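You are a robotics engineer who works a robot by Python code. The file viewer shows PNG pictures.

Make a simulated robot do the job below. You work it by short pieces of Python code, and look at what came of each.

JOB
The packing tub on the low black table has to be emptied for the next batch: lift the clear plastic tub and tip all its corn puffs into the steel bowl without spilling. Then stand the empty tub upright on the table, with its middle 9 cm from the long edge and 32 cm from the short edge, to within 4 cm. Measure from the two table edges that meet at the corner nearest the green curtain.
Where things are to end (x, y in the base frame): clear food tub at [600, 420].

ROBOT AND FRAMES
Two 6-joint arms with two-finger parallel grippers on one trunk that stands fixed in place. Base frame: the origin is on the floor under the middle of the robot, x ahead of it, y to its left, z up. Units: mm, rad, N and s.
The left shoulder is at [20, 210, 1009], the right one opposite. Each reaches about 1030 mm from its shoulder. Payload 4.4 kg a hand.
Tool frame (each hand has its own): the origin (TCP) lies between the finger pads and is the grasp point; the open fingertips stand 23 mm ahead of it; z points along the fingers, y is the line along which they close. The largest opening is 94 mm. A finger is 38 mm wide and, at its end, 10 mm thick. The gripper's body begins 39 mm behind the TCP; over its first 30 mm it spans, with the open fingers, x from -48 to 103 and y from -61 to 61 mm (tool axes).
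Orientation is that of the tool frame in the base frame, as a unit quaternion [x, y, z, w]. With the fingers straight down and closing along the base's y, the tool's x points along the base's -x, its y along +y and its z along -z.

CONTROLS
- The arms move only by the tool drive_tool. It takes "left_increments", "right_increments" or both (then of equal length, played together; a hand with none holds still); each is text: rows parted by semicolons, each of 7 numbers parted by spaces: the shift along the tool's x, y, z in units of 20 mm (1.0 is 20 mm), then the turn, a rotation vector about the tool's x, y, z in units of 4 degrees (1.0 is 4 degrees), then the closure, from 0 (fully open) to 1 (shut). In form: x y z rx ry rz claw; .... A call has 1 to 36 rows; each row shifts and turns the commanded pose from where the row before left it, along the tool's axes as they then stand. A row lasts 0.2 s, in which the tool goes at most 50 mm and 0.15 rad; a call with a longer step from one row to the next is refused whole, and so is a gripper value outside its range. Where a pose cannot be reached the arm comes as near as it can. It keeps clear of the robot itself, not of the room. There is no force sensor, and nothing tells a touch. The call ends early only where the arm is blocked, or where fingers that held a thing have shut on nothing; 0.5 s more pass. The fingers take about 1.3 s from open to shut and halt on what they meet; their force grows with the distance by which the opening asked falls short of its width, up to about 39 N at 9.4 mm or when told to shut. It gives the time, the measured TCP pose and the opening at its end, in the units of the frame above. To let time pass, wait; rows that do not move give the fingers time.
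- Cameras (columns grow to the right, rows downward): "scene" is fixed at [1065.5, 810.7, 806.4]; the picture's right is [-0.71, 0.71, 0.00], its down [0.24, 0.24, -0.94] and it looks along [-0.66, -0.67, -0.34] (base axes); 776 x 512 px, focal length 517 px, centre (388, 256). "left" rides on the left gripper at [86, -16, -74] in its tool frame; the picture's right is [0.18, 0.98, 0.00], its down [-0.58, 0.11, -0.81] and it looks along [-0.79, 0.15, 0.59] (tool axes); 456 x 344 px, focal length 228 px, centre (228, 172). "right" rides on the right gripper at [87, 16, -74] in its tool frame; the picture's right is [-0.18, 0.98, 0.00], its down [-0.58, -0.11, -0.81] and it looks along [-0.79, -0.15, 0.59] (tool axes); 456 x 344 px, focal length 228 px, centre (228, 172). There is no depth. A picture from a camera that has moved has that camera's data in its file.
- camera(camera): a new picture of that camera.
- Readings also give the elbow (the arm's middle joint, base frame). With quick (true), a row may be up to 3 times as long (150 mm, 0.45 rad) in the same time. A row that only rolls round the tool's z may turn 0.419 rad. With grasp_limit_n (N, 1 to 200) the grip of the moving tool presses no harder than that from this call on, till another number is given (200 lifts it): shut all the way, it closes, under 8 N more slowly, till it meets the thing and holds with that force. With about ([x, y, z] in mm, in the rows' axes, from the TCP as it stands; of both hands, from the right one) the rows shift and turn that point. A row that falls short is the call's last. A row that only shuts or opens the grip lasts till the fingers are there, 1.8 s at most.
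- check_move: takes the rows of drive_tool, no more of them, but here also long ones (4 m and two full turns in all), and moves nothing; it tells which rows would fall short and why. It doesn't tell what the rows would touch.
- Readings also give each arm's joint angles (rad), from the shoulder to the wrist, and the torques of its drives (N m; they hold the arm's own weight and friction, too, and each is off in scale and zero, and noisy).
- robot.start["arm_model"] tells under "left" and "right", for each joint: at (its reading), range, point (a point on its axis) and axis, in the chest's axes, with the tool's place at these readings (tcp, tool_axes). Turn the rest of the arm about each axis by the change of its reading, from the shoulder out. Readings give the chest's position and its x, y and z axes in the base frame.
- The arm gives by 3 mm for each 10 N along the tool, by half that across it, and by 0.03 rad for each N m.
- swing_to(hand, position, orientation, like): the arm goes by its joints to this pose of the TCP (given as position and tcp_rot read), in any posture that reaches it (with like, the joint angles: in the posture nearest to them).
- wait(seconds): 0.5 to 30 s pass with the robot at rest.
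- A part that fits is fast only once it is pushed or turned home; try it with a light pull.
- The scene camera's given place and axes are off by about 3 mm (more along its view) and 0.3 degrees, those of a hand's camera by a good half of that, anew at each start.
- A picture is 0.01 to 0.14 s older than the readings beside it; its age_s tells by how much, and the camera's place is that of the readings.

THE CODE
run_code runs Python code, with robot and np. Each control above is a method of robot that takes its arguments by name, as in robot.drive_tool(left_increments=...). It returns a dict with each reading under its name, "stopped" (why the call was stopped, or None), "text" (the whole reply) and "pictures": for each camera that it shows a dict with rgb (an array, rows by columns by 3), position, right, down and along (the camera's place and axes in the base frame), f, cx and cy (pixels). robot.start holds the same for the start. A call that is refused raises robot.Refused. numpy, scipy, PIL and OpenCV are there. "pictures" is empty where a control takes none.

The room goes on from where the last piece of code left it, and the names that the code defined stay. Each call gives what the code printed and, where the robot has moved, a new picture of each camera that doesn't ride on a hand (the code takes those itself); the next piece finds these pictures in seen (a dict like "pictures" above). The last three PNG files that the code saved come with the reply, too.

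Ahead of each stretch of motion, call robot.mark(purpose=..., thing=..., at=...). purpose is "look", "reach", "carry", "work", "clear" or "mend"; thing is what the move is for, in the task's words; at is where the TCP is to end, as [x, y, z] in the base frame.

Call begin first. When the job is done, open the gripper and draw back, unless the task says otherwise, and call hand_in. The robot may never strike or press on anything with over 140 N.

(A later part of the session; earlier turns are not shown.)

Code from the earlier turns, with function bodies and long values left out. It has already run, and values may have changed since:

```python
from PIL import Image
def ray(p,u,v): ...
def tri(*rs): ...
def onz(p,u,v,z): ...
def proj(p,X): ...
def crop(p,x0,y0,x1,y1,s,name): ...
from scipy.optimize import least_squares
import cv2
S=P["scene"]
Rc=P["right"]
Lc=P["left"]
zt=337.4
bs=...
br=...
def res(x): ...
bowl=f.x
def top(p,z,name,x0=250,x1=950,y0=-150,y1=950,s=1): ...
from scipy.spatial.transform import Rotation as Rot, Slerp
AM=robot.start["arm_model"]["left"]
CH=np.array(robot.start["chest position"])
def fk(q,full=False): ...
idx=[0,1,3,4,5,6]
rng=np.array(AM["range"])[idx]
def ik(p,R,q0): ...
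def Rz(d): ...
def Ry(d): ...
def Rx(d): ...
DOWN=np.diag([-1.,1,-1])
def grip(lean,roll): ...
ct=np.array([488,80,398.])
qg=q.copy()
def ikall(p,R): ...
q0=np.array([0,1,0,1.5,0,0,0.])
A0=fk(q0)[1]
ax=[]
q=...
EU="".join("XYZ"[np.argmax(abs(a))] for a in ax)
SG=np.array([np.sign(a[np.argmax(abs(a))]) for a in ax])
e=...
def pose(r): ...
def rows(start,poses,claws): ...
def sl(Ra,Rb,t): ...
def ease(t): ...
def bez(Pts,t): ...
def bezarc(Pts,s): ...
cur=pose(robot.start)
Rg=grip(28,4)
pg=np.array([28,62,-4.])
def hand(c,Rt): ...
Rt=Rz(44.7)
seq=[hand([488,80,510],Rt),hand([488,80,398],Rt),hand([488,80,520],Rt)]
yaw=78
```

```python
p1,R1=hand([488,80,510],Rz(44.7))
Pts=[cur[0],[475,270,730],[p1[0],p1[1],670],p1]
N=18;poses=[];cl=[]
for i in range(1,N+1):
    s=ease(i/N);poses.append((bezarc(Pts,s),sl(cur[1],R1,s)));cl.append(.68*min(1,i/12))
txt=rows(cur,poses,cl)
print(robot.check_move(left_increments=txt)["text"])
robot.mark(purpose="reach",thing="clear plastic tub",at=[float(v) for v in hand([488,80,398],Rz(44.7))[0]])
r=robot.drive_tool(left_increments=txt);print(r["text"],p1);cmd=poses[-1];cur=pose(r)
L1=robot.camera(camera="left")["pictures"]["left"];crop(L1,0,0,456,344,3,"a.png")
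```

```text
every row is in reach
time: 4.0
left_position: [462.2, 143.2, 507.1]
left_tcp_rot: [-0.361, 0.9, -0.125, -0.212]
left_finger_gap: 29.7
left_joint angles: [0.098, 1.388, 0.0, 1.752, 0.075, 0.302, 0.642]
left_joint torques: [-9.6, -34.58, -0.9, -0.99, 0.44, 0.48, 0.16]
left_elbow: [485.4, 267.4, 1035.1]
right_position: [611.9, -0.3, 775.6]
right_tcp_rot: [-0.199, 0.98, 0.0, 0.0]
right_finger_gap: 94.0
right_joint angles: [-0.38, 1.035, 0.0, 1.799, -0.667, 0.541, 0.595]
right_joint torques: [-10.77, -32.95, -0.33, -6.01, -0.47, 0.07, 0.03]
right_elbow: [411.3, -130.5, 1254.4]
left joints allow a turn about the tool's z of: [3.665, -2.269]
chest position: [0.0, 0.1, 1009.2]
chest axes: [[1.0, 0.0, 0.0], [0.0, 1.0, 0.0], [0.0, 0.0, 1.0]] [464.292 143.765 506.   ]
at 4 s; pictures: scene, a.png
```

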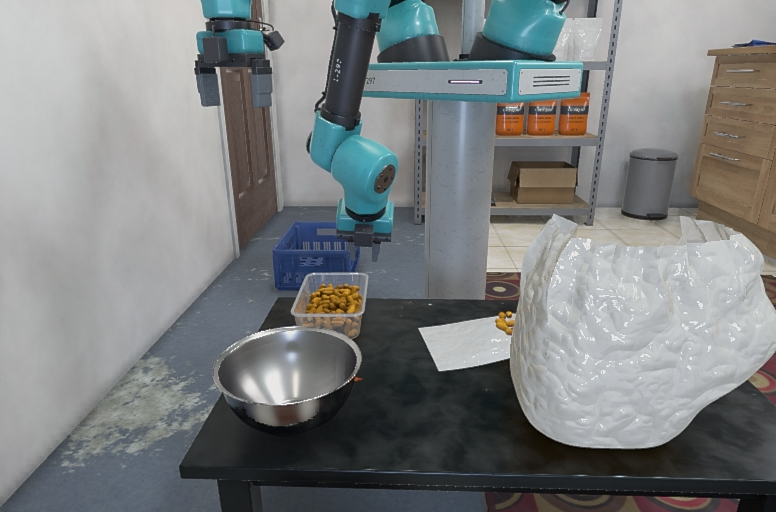

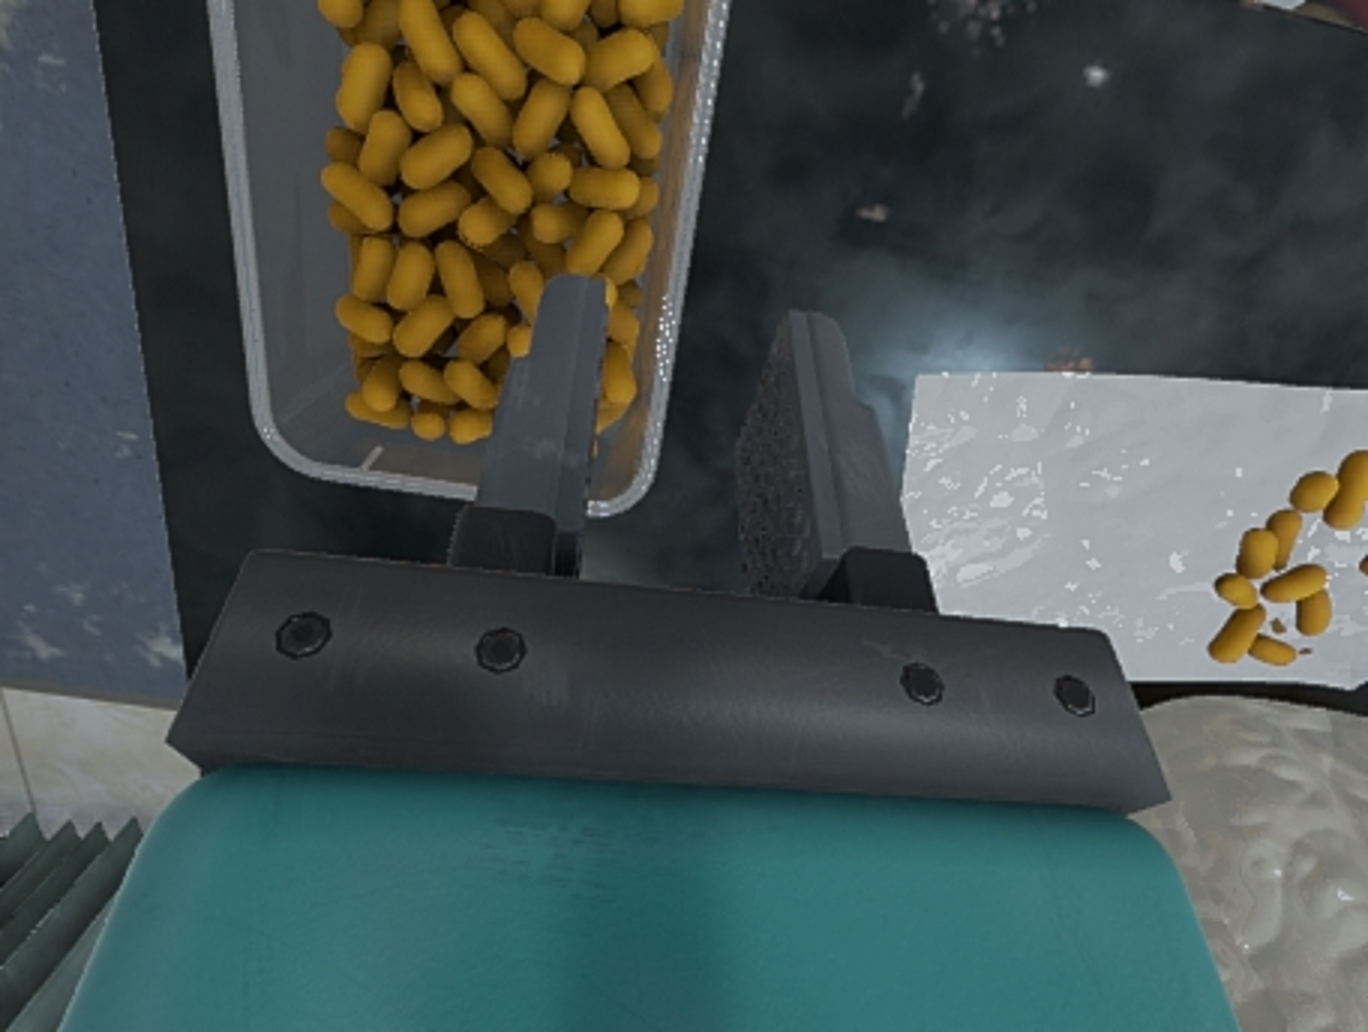

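```python
ts=np.array([(500,176),(700,175),(900,177),(965,187),(985,215),(975,330),(962,460),(948,560),(925,595),(860,619),(600,619),(320,615),(240,603),(207,565),(240,475),(300,340),(350,225),(390,187)])/10+[270,255]
tl=np.array([(207,0),(220,130),(235,270),(250,400),(262,441),(300,472),(380,488),(460,499),(600,517),(635,506),(657,475),(670,390),(695,240),(715,110),(732,0)])/3
def sdf(p,x):
    q=Rz(-x[3])[:2,:2]@(p[:2]-x[:2]);d=abs(q)-[x[4]-x[6],x[5]-x[6]]
    return np.linalg.norm(np.maximum(d,0))+min(max(d),0)-x[6]
def res(x):
    return [sdf(onz(S,u,v,x[2]),x)*.4 for u,v in ts]+[sdf(onz(L1,u,v,x[2]),x) for u,v in tl]
f=least_squares(res,[488,80,398,44.7,105,65,18]);tub=f.x;print(tub,f.fun.round(1))
print("paper corner",tri(ray(S,418.5,328),ray(L1,917/3,376/3)))
print("speck",tri(ray(S,430.5,304.3),ray(L1,1097/3,74/3)))
print("rib",tri(ray(S,309.5,321.5),ray(L1,380/3,448/3)))
def outline(a,b,r,z=0,n=6):
    o=[]
    for k,(sx,sy) in enumerate([(1,1),(-1,1),(-1,-1),(1,-1)]):
        for t in np.linspace(0,np.pi/2,n)+k*np.pi/2:o.append([sx*(a-r)+r*np.cos(t),sy*(b-r)+r*np.sin(t),z])
    return np.array(o)
def overlay(p,box,s,curves,name):
    im=np.array(crop(p,*box,s,name))
    for C in curves:
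        uv=((proj(p,C)-box[:2])*s).astype(np.int32);cv2.polylines(im,[uv],True,(0,255,0),1)
    Image.fromarray(im).save(name)
Rt=Rz(tub[3]);H=tub[2]-zt
cs=[tub[:3]+outline(*tub[4:7])@Rt.T,tub[:3]+outline(tub[4]-12,tub[5]-12,12,-H)@Rt.T]
overlay(S,(270,255,390,355),10,cs,"a.png");overlay(L1,(50,0,290,200),5,cs,"b.png")
crop(L1,170,0,270,130,9,"c.png")
```

```text
[482.497  67.07  392.112  44.467 106.995  67.913  21.599] [-0.3  0.2  0.   0.8  0.5  0.8  1.1  0.9  0.8  0.7  0.1 -0.3 -1.1 -1.3
 -0.9 -1.  -1.1 -0.7  0.4  0.6  0.6  0.2  0.4 -0.1  0.3  0.1 -0.3 -0.3
 -0.1 -0.4 -0.2 -0.4 -0.6]
paper corner (array([398.549, 222.001, 339.444]), [np.float64(1.5603517626907304), np.float64(1.5603517626907066)])
speck (array([297.928, 165.741, 337.2  ]), [np.float64(1.7683789958631082), np.float64(1.7683789958631486)])
rib (array([573.745, 113.89 , 378.428]), [np.float64(1.2962733036388758), np.float64(1.296273303638864)])
at 4 s; pictures: a.png, b.png, c.png
```

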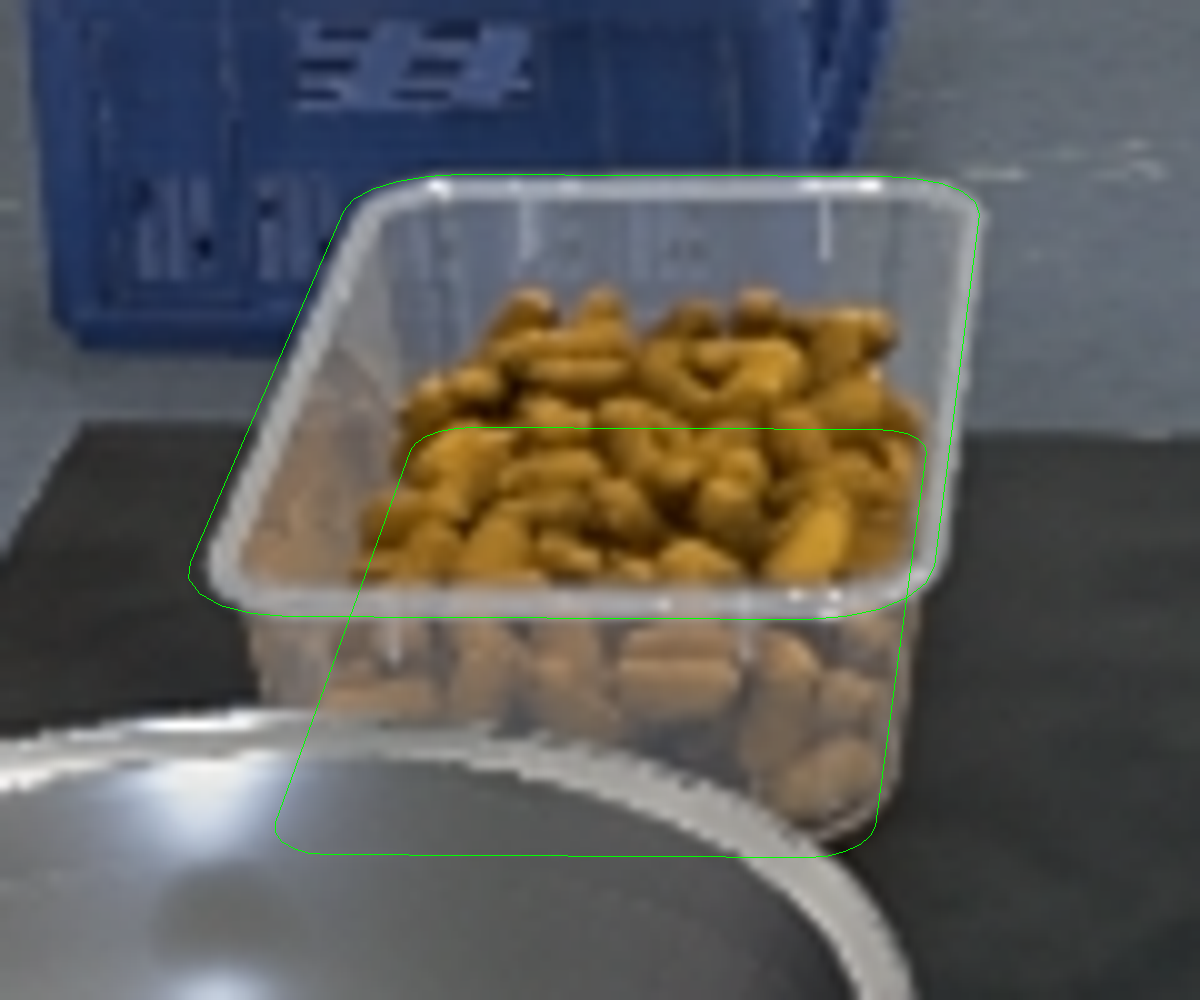

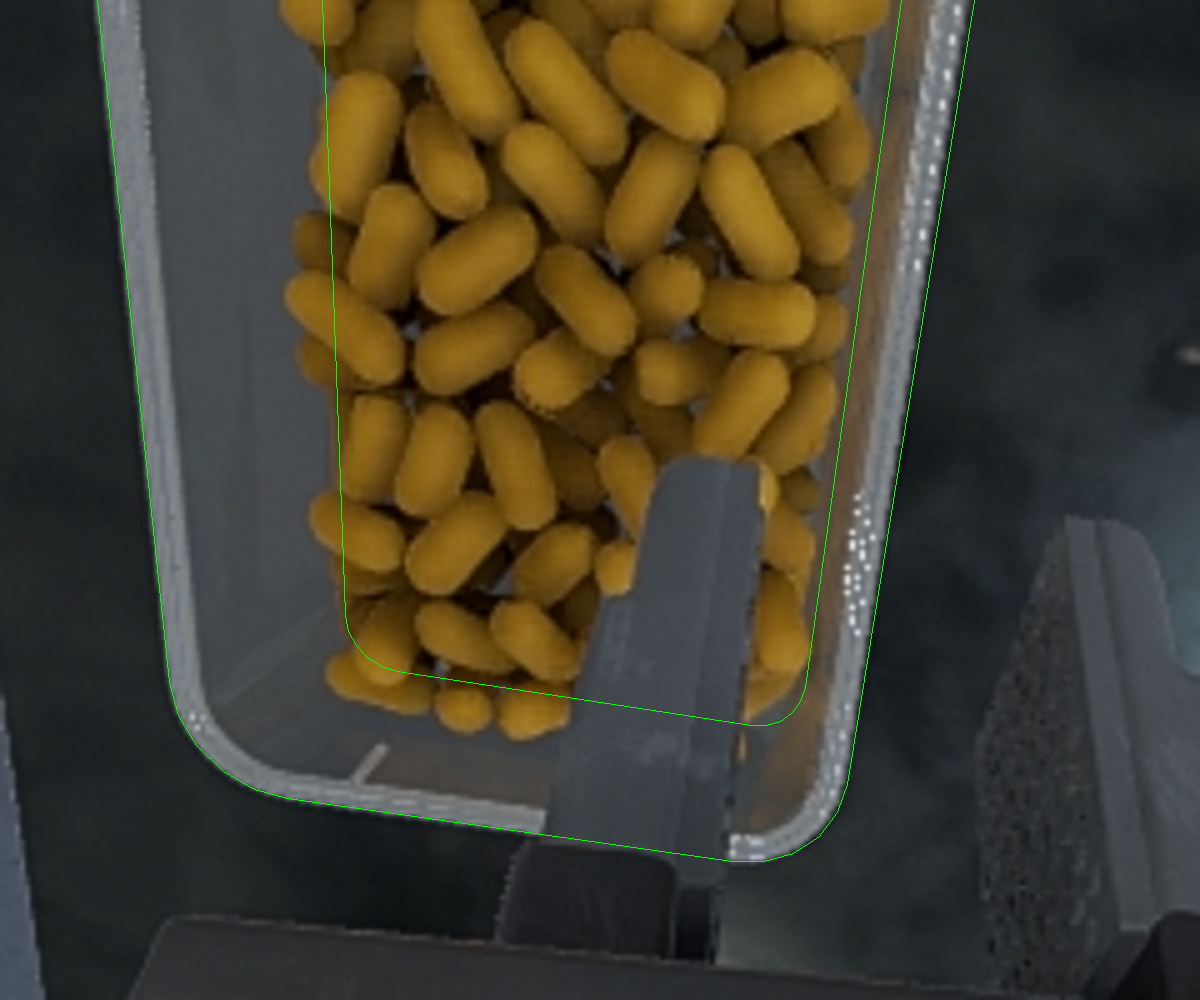

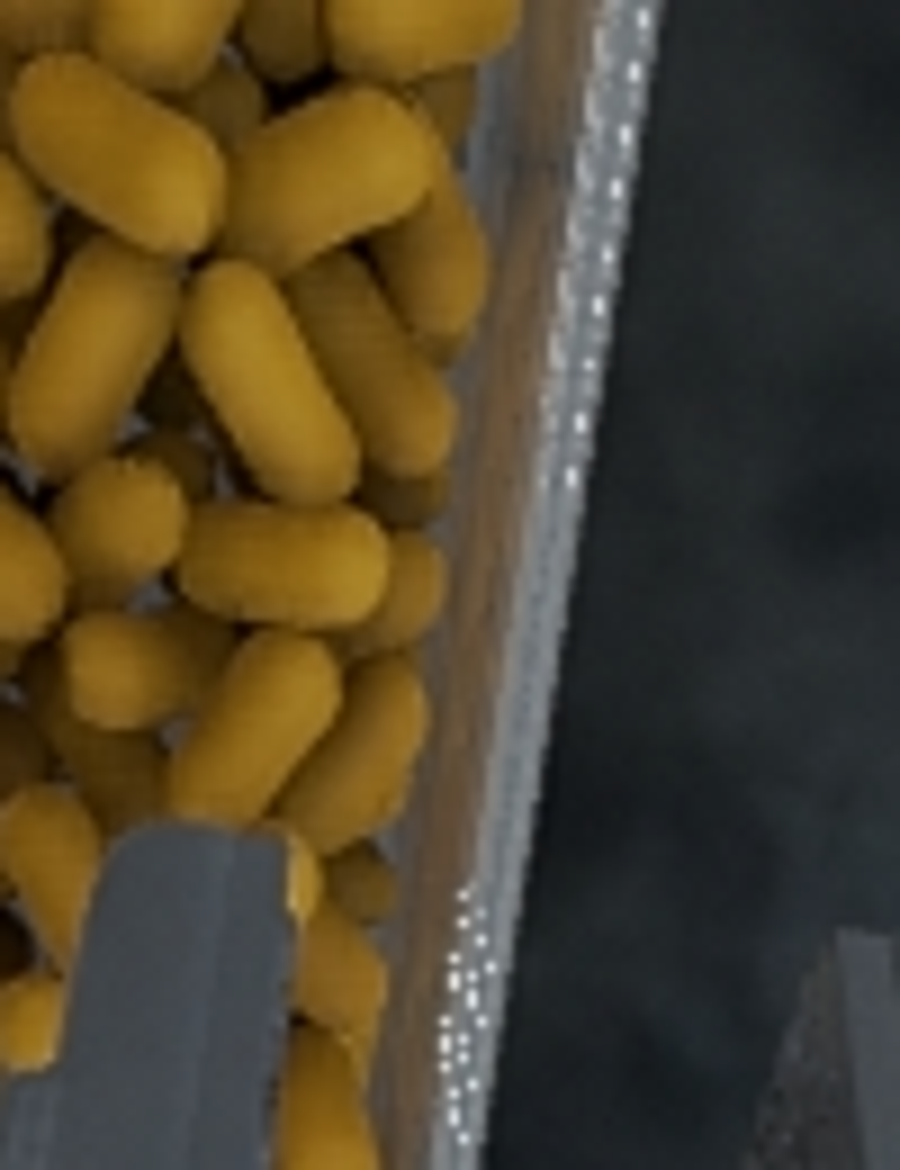

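```python
for du in (0,-1,-1.6,-2.2):
    S2=dict(S);S2["cx"]=S["cx"]-du
    print(du,[np.round(np.r_[tri(ray(S2,*a),ray(L1,*b))],1) for a,b in [((418.5,328),(917/3,376/3)),((430.5,304.3),(1097/3,74/3)),((309.5,321.5),(380/3,448/3))]])
S2=dict(S);S2["cx"]=S["cx"]+1.6
def res(x):
    return [sdf(onz(S2,u,v,x[2]-(3 if v>314 else 0)),x)*.4 for u,v in ts]+[sdf(onz(L1,u,v,x[2]),x) for u,v in tl]
f=least_squares(res,[488,80,398,44.7,105,65,18]);tub=f.x;print(tub,f.fun.round(1))
Rt=Rz(tub[3])
def intub(X):return Rt.T@(X-tub[:3])
print("rim inner/outer",[intub(onz(L1,170+u/9,v/9,tub[2])) for u,v in [(597,0),(660,0),(515,600),(572,600)]])
for z in (355,365,372):print(z,[intub(onz(L1,170+u/9,v/9,z)).round() for u,v in [(330,180),(270,380),(280,560),(250,730),(370,750),(370,880),(340,980),(300,1100),(428,710)]])
print("tcp",intub(cur[0]))
def res(x):
    out=[]
    for p,pts in ((S2,bs),(Rc,br),(Lc,np.array([(62,0),(90,50),(108,100),(113,140),(100,168),(60,178),(10,174)])/2)):
        for u,v in pts: out.append(np.linalg.norm(onz(p,u,v,x[2])[:2]-x[:2])-x[3])
    return out
f=least_squares(res,bowl);bowl=f.x;print(bowl,f.fun.round(1))
print(tri(ray(S2,180,466),ray(Rc,297.5,110)))
```

```text
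0 [array([398.5, 222. , 339.4,   1.6,   1.6]), array([297.9, 165.7, 337.2,   1.8,   1.8]), array([573.7, 113.9, 378.4,   1.3,   1.3])]
-1 [array([399.3, 221.2, 339.8,   0.7,   0.7]), array([299.1, 165. , 337.9,   0.8,   0.8]), array([574.6, 113.3, 378.2,   0.5,   0.5])]
-1.6 [array([399.8, 220.7, 340. ,   0.1,   0.1]), array([299.9, 164.6, 338.3,   0.3,   0.3]), array([575.1, 113. , 378.1,   0.1,   0.1])]
-2.2 [array([400.2, 220.3, 340.2,   0.4,   0.4]), array([300.6, 164.2, 338.7,   0.3,   0.3]), array([575.6, 112.7, 378. ,   0.6,   0.6])]
[484.119  68.855 394.48   44.643 103.423  67.275  21.507] [-0.2  0.2 -0.2  0.1 -0.4 -0.1  0.1  0.1 -0.1  0.4  0.1 -0.4 -0.2  0.3
  0.3  0.1  0.1  0.2 -0.3  0.   0.1 -0.2  0.1 -0.3  0.2  0.1 -0.1  0.
  0.1 -0.2  0.2  0.1 -0. ]
rim inner/outer [array([-50.283,  61.294,   0.   ]), array([-51.188,  66.713,   0.   ]), array([-2.276, 61.843,  0.   ]), array([-3.168, 67.301,  0.   ])]
355 [array([-39.,  37., -39.]), array([-19.,  32., -39.]), array([ -2.,  35., -39.]), array([ 17.,  34., -39.]), array([ 17.,  48., -39.]), array([ 31.,  50., -39.]), array([ 43.,  48., -39.]), array([ 59.,  45., -39.]), array([ 11.,  54., -39.])]
365 [array([-37.,  37., -29.]), array([-19.,  33., -29.]), array([ -2.,  36., -29.]), array([ 16.,  35., -29.]), array([ 16.,  49., -29.]), array([ 30.,  50., -29.]), array([ 42.,  48., -29.]), array([ 57.,  45., -29.]), array([ 11.,  54., -29.])]
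372 [array([-36.,  38., -22.]), array([-18.,  34., -22.]), array([ -2.,  37., -22.]), array([ 15.,  36., -22.]), array([ 15.,  49., -22.]), array([ 29.,  51., -22.]), array([ 40.,  49., -22.]), array([ 55.,  46., -22.]), array([ 10.,  55., -22.])]
tcp [ 36.645  68.299 112.62 ]
[726.236 279.004 433.899 100.915] [ 0.2 -0.4  0.2  3.3 -0.1 -1.7 -3.9 -4.7 -3.9 -2.5 -2.9 -1.5  0.1  0.8
  2.8  0.8 -1.8 -0.5  0.1  0.2  0.9  0.9  1.6  3.1  1.9  2.   5.4  0.1
  8.1  1.9 -2.3 -1.3  0.2 -3.8 -3.3]
(array([883.178, 255.712, 338.296]), [np.float64(0.7317809446058963), np.float64(0.7317809446056944)])
at 4 s; pictures: none, as the robot has not moved
```

```python
zt=338.
Rg=grip(28,7);pg=np.array([31,65,-2.])
p2,R2=hand(tub[:3],Rt)
Pts=[cmd[0],p2+Rt@[0,4,70],p2+Rt@[0,3,35],p2]
N=8;poses=[(bezarc(Pts,ease(i/N)),sl(cmd[1],R2,ease(i/5))) for i in range(1,N+1)]
cl=[.73,.78]+[.78]*6
robot.mark(purpose="reach",thing="clear plastic tub",at=p2.tolist())
r=robot.drive_tool(left_increments=rows(cmd,poses,cl));cmd=poses[-1];cur=pose(r)
def rep(r):
    c=pose(r);print(r["stopped"],r["time"],c[0],"err",c[0]-cmd[0],np.degrees(Rot.from_matrix(cmd[1].T@c[1]).as_rotvec()),"gap",r["left_finger_gap"],r["left_joint angles"],r["left_joint torques"])
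rep(r);print(intub(cur[0]))
L2=robot.camera(camera="left")["pictures"]["left"]
cs=[tub[:3]+outline(*tub[4:7])[[0,1,2,3,4,5]]@Rt.T]
crop(L2,0,0,456,344,3,"a.png")
print([intub(x) for x in []])
Sx=robot.camera(camera="scene")["pictures"]["scene"];crop(Sx,270,240,410,355,8,"b.png")
```

```text
None 5.9 [459.  135.5 393.9] err [-1.502 -1.386  1.42 ] [-0.053  0.271  0.075] gap 20.2 [0.175, 1.62, 0.0, 1.499, 0.127, 0.302, 0.494] [-9.48, -33.88, -0.86, -0.72, 0.59, 0.49, 0.1]
[28.958 65.069 -0.58 ]
[]
at 6 s; pictures: scene, a.png, b.png
```

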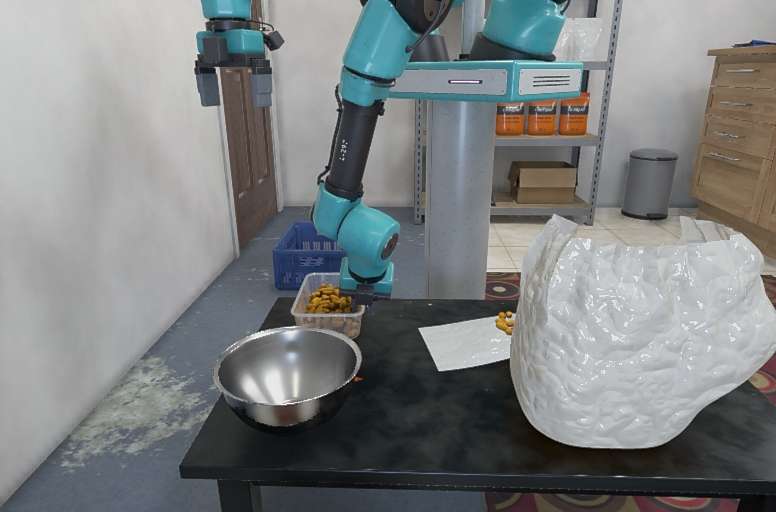

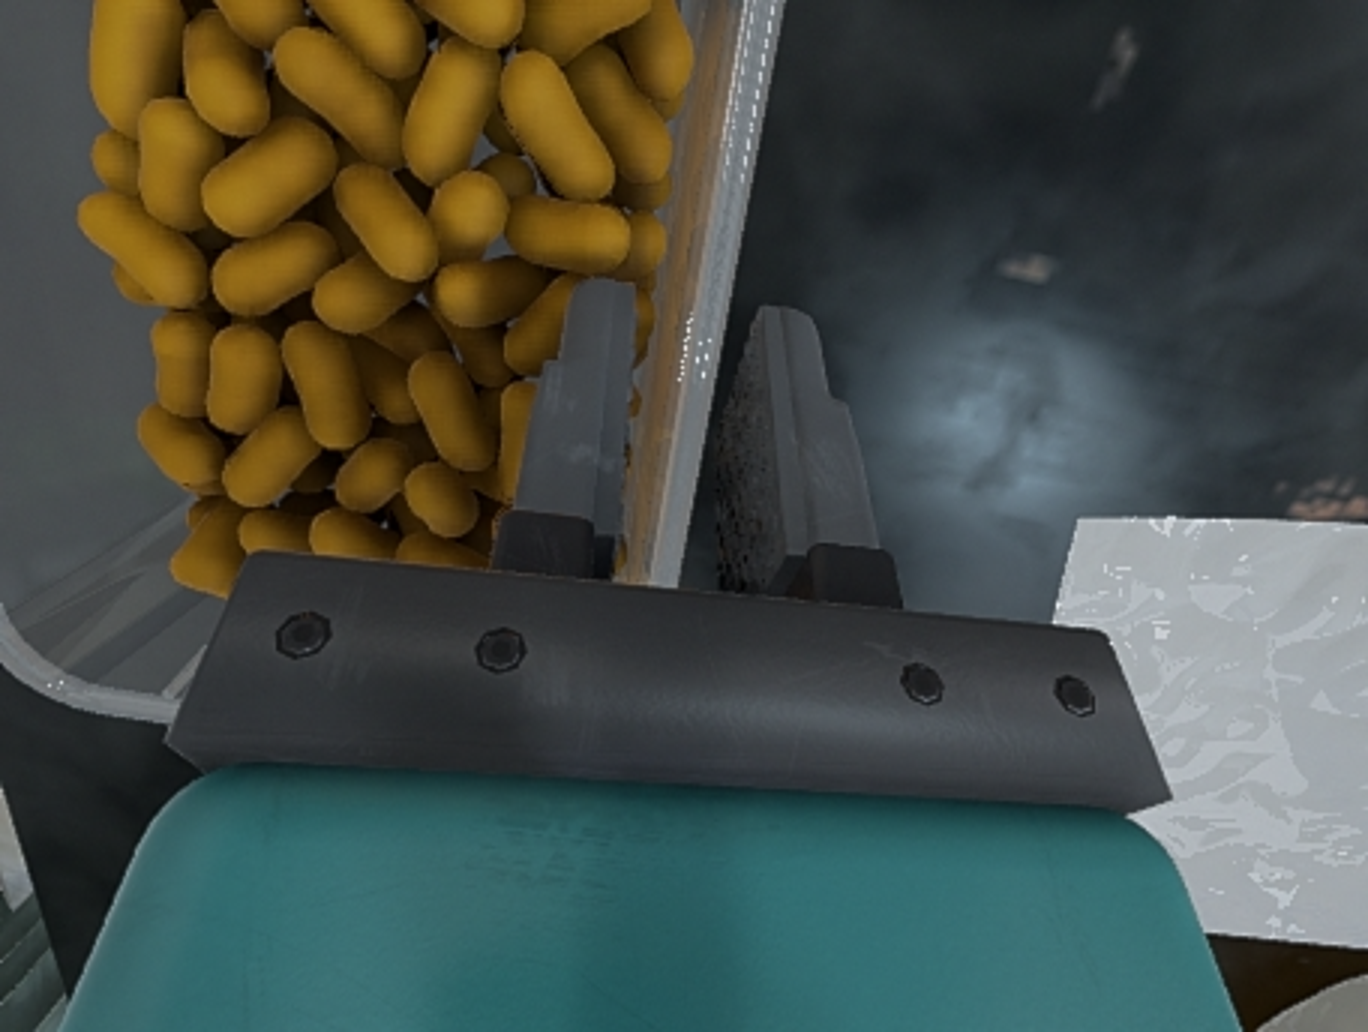

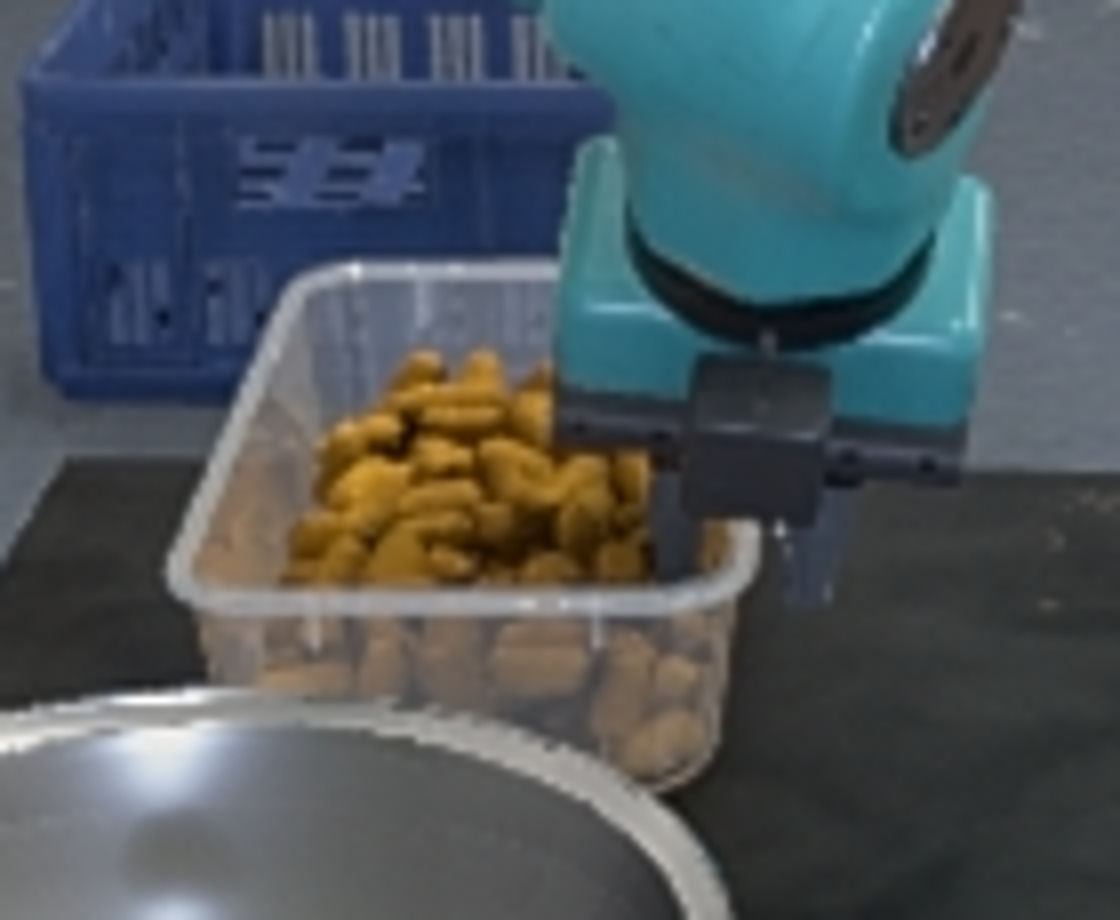

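```python
# puff heights from the two hand views
for a,b in [((170+280/9,560/9),(568/3,234/3)),((170+270/9,380/9),(557/3,126/3)),((356/3,197/3),(143/3,250/3)),((436/3,156/3),(268/3,177/3))]:
    x,e=tri(ray(L1,*a),ray(L2,*b));print(intub(x),e[0])
robot.mark(purpose="reach",thing="clear plastic tub",at=cmd[0].tolist())
r=robot.drive_tool(left_increments="0 0 0 0 0 0 1");cur=pose(r);rep(r)
L3=robot.camera(camera="left")["pictures"]["left"];crop(L3,0,0,456,344,3,"a.png")
Sx=robot.camera(camera="scene")["pictures"]["scene"];crop(Sx,270,240,410,355,8,"b.png")
```

```text
[ -1.779  35.929 -34.063] 0.006424710714638536
[-18.841  33.41  -29.146] 0.19031202477996687
[ 14.199 -43.741 -30.961] 0.18910575464084428
[ -2.4   -17.516 -29.303] 0.4265336480438379
None 7.0 [459.  135.5 394.2] err [-1.502 -1.386  1.72 ] [0.091 0.208 0.115] gap 6.6 [0.175, 1.62, 0.0, 1.499, 0.131, 0.3, 0.489] [-9.06, -33.1, -0.96, -1.04, 0.51, 0.74, 0.14]
at 7 s; pictures: scene, a.png, b.png
```

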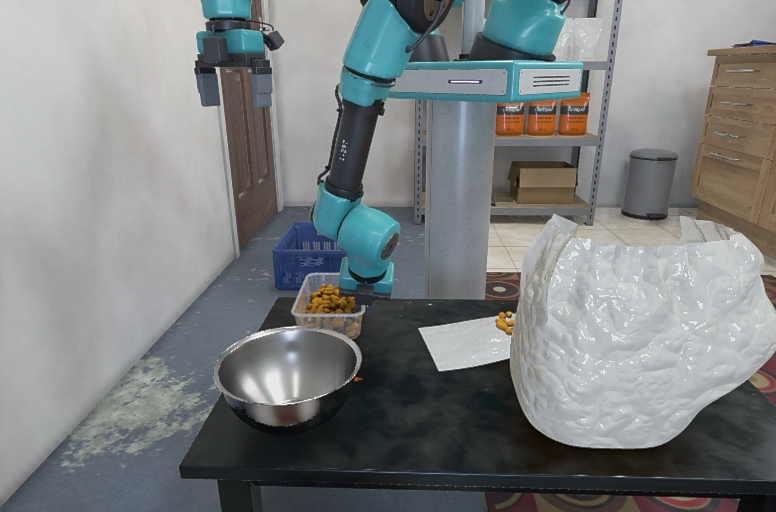

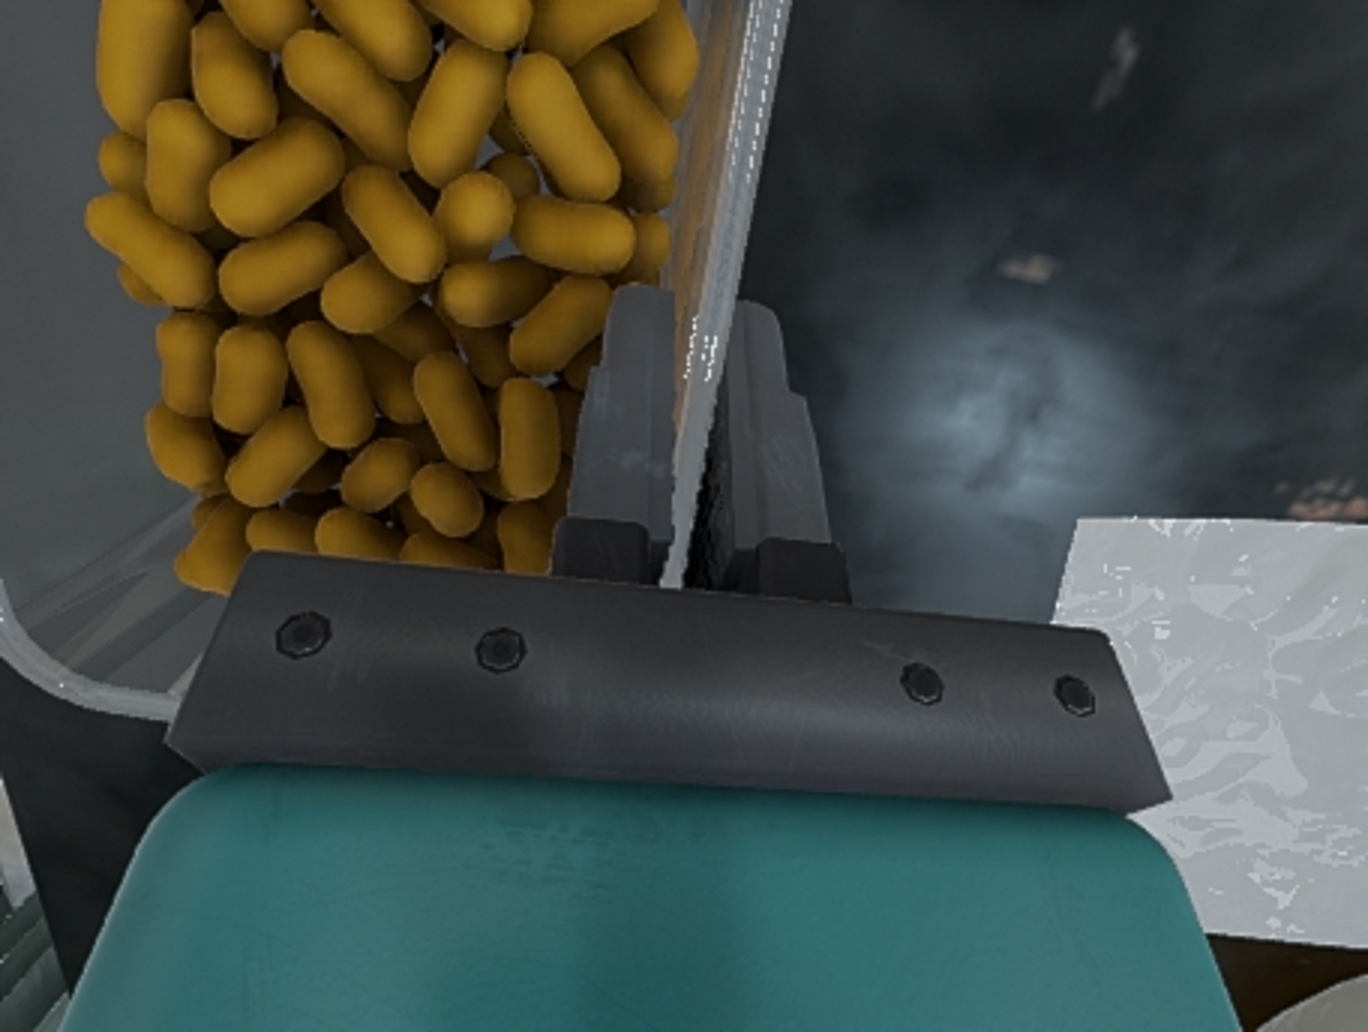

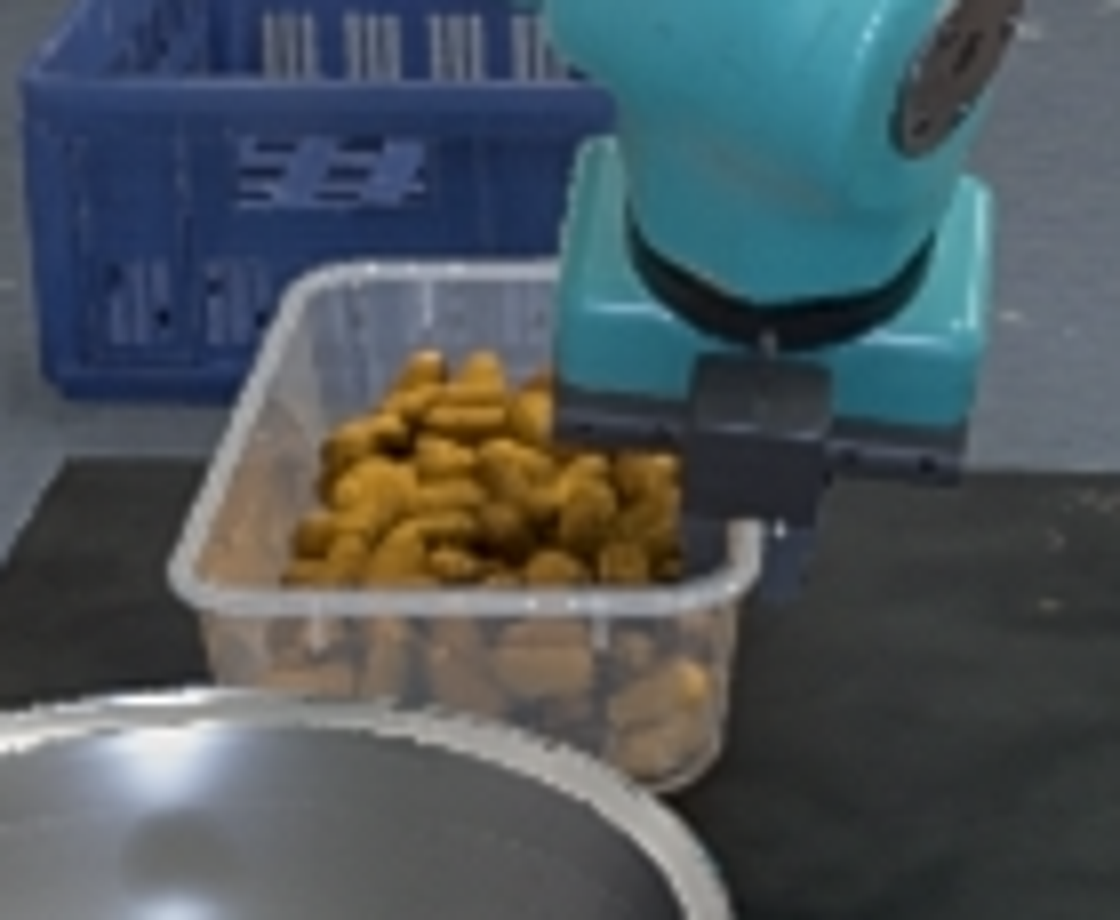

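```python
# tub relative to the measured hand; commands carry a small constant offset
tc=tub[:3]+Rt@[0,1,0]
pg=Rt.T@(cur[0]-tc);Rg=Rt.T@cur[1];print(pg)
cmd=cur
c1=tc+[25,35,112]
Pts=[tc,tc+[0,0,60],tc+[5,8,95],c1]
N=9;poses=[hand(bezarc(Pts,ease(i/N)),Rz(tub[3]+4*ease((i-3)/(N-3)))) for i in range(1,N+1)]
robot.mark(purpose="carry",thing="clear plastic tub",at=poses[-1][0].tolist())
r=robot.drive_tool(left_increments=rows(cmd,poses,1));cmd=poses[-1];cur=pose(r);rep(r)
def tubpose(h):
    R_=h[1]@Rg.T;return h[0]-R_@pg,R_
def tubcurves(h):
    c,R_=tubpose(h);return [c+outline(*tub[4:7])@R_.T,c+outline(tub[4]-13,tub[5]-13,12,-56.5)@R_.T]
def scene():
    s=dict(robot.camera(camera="scene")["pictures"]["scene"]);s["cx"]+=1.6;return s
L4=robot.camera(camera="left")["pictures"]["left"];crop(L4,0,0,456,344,3,"a.png")
Sx=scene();overlay(Sx,(260,190,420,320),8,tubcurves(cur),"b.png")
th=np.linspace(0,2*np.pi,60)
def circ(b):return np.c_[b[0]+b[3]*np.cos(th),b[1]+b[3]*np.sin(th),np.full(60,b[2])]
overlay(Sx,(195,310,385,450),7,[circ(bowl)],"c.png")
```

```text
[28.958 64.069 -0.28 ]
None 9.1 [478.7 169.5 505.5] err [-0.76   0.864 -0.7  ] [-0.31  -0.307  0.273] gap 6.8 [0.162, 1.372, 0.0, 1.707, 0.183, 0.314, 0.51] [-9.86, -34.19, -1.08, -1.59, 0.51, 0.73, 0.09]
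at 9 s; pictures: scene, a.png, b.png, c.png
```

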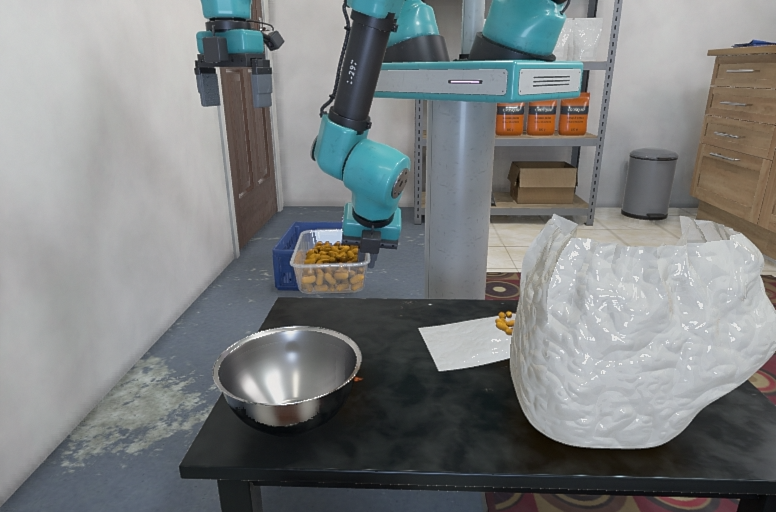

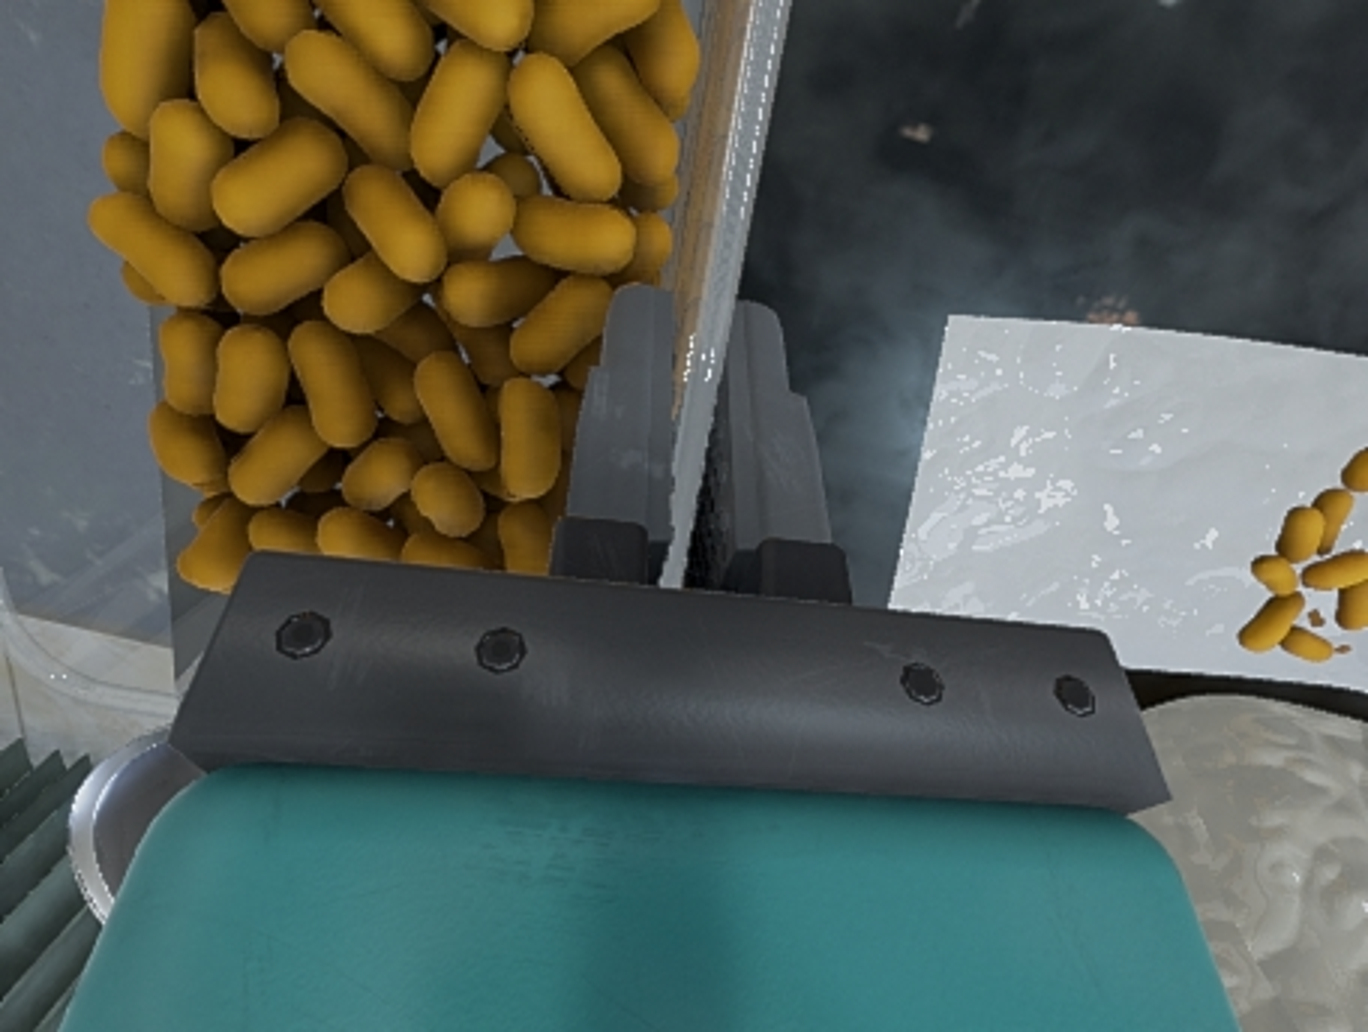

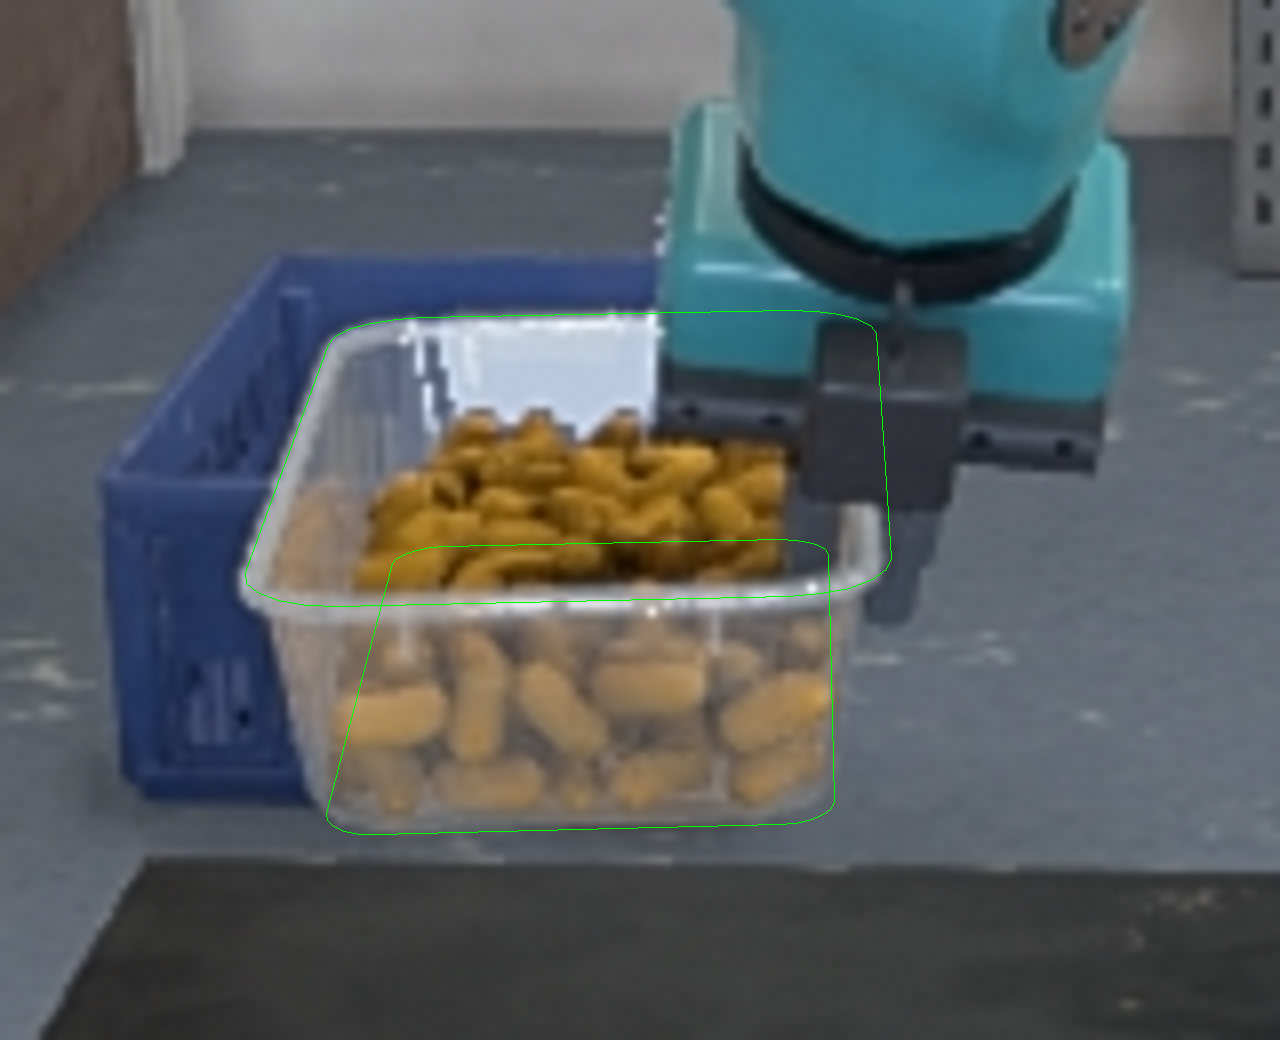

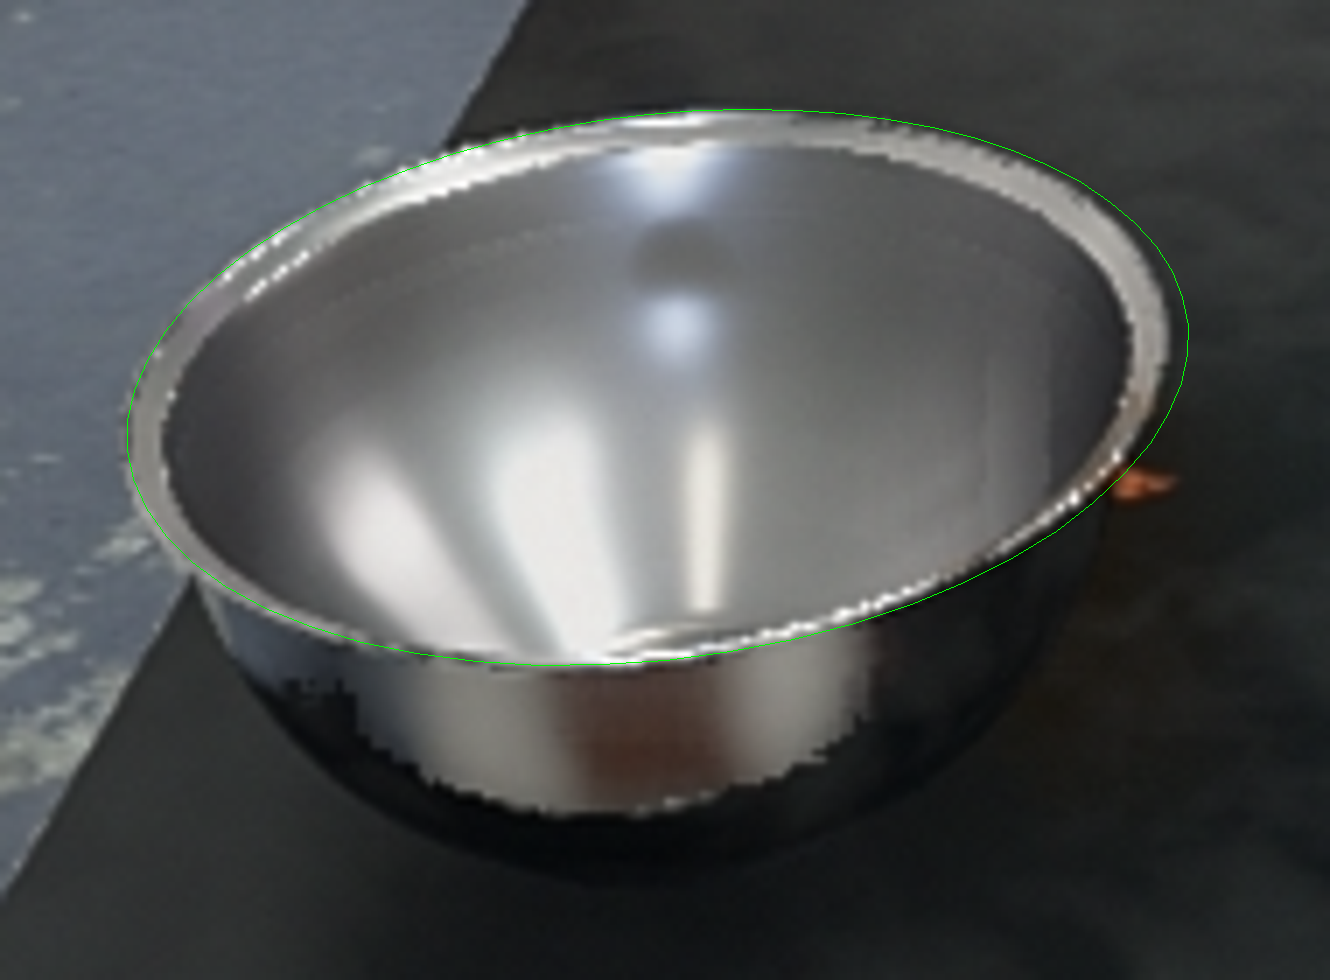

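```python
def res(x):
    out=[]
    for k,(p,pts) in enumerate(((S2,bs),(Rc,br),(L4,np.array([(150,733),(100,762),(70,820),(75,870),(105,920)])/3))):
        for u,v in pts: out.append((np.linalg.norm(onz(p,u,v,x[2])[:2]-x[:2])-x[3]-(x[4] if k==1 else 0))*(1 if k==0 else .5))
    return out
f=least_squares(res,np.r_[bowl,2]);print(f.x,f.fun.round(1));bowl=f.x[:4]
# point models
def dense(C,n=8):return np.vstack([np.linspace(C[i],C[(i+1)%len(C)],max(2,int(np.linalg.norm(C[i]-C[(i+1)%len(C)])/3))) for i in range(len(C))])
TP=np.vstack([dense(outline(*tub[4:7])),dense(outline(*tub[4:7],-5))]+[dense(outline(tub[4]-4-9*t,tub[5]-4-9*t,16-4*t,-56.5*t)) for t in np.linspace(0,1,15)]+[np.array([[x,y,-56.5] for x in np.arange(-85,86,4) for y in np.arange(-48,49,8)])])
HP=np.array([[x,y,z] for x in (65,88,110) for y in (-35,-16,3) for z in (-55,-78,-100)]+[[x,y,z] for x in (-48,-25,25) for y in (-52,0,52) for z in (-39,-70,-100)])
def bowlclear(X):
    rr=np.linalg.norm(X[:,:2]-bowl[:2],axis=1);z=X[:,2]
    t=np.linspace(0,np.pi/2,40);prof=np.vstack([np.c_[40+(bowl[3]-47)*np.sin(t)**1.3,bowl[2]-94*np.cos(t)],np.c_[np.linspace(bowl[3]-7,bowl[3],5),np.full(5,bowl[2])]])
    return np.sqrt((rr[:,None]-prof[:,0])**2+(z[:,None]-prof[:,1])**2).min()
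from scipy.interpolate import PchipInterpolator as PI
YAW=78
kth=[0,20,35,50,65,80,95,110,126]
foff=PI(kth,[6,6,6,8,12,16,18,18,16]);fz=PI(kth,np.array([70,50,34,19,12,11,9,6,6])+bowl[2])
def pour(t):
    R_=Rz(YAW)@Ry(-t);lip=np.r_[bowl[:2],fz(t)]+Rz(YAW)@[float(foff(t)),0,0]
    return lip+R_@[tub[4],0,0],R_
for t in list(range(0,126,10))+[125]:
    c,R_=pour(t);h=hand(c,R_);o,e,_=ikall(*h)
    print(t,c.round(),round(bowlclear(c+TP@R_.T),1),round(bowlclear(h[0]+HP@h[1].T),1),o[0],round(e,1))
```

```text
[728.107 278.428 434.221  99.95    2.561] [-0.8 -1.4 -0.4  3.4  1.   0.2 -1.3 -2.  -1.1 -0.1 -0.9 -0.2  0.7  0.9
  2.4 -0.1 -2.3 -1.3 -0.6 -0.1  0.6  0.7  0.9  1.5  0.7  0.2  1.5 -1.8
  2.1  1.6  0.  -1.3 -3.2]
0 [751. 385. 504.] 13.5 126.6 [0.452 1.533 0.    0.72  0.177 0.957 0.769] 0.0
10 [751. 384. 512.] 14.7 134.5 [0.412 1.434 0.    0.927 0.006 0.736 0.895] 0.0
20 [750. 379. 520.] 13.8 140.4 [ 0.367  1.367  0.     1.085 -0.27   0.567  1.148] 0.0
30 [748. 372. 525.] 11.5 144.2 [ 0.317  1.326  0.     1.21  -0.691  0.477  1.562] 0.0
40 [746. 362. 529.] 8.8 144.4 [ 0.264  1.308  0.     1.307 -1.155  0.502  2.032] 0.0
50 [744. 351. 532.] 6.4 130.0 [ 0.21   1.311  0.     1.376 -1.482  0.622  2.372] 0.0
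60 [741. 339. 537.] 5.8 116.1 [ 0.155  1.328  0.     1.425 -1.663  0.788  2.572] 0.0
70 [738. 326. 543.] 8.9 103.2 [ 0.101  1.359  0.     1.452 -1.756  0.971  2.687] 0.0
80 [735. 312. 547.] 15.7 89.0 [ 0.051  1.406  0.     1.453 -1.803  1.158  2.753] 0.0
90 [732. 296. 547.] 24.0 71.2 [ 0.007  1.472  0.     1.425 -1.828  1.344  2.787] 0.0
100 [728. 278. 544.] 31.5 50.5 [-0.029  1.555  0.     1.366 -1.846  1.524  2.796] 0.0
110 [724. 261. 537.] 31.2 29.6 [-0.053  1.651  0.     1.276 -1.872  1.697  2.779] 0.0
120 [721. 245. 530.] 31.6 13.8 [-0.067  1.755  0.     1.157 -1.918  1.86   2.733] 0.0
125 [719. 236. 525.] 31.7 12.6 [-0.07   1.812  0.     1.084 -1.954  1.935  2.696] 0.0
at 9 s; pictures: none, as the robot has not moved
```

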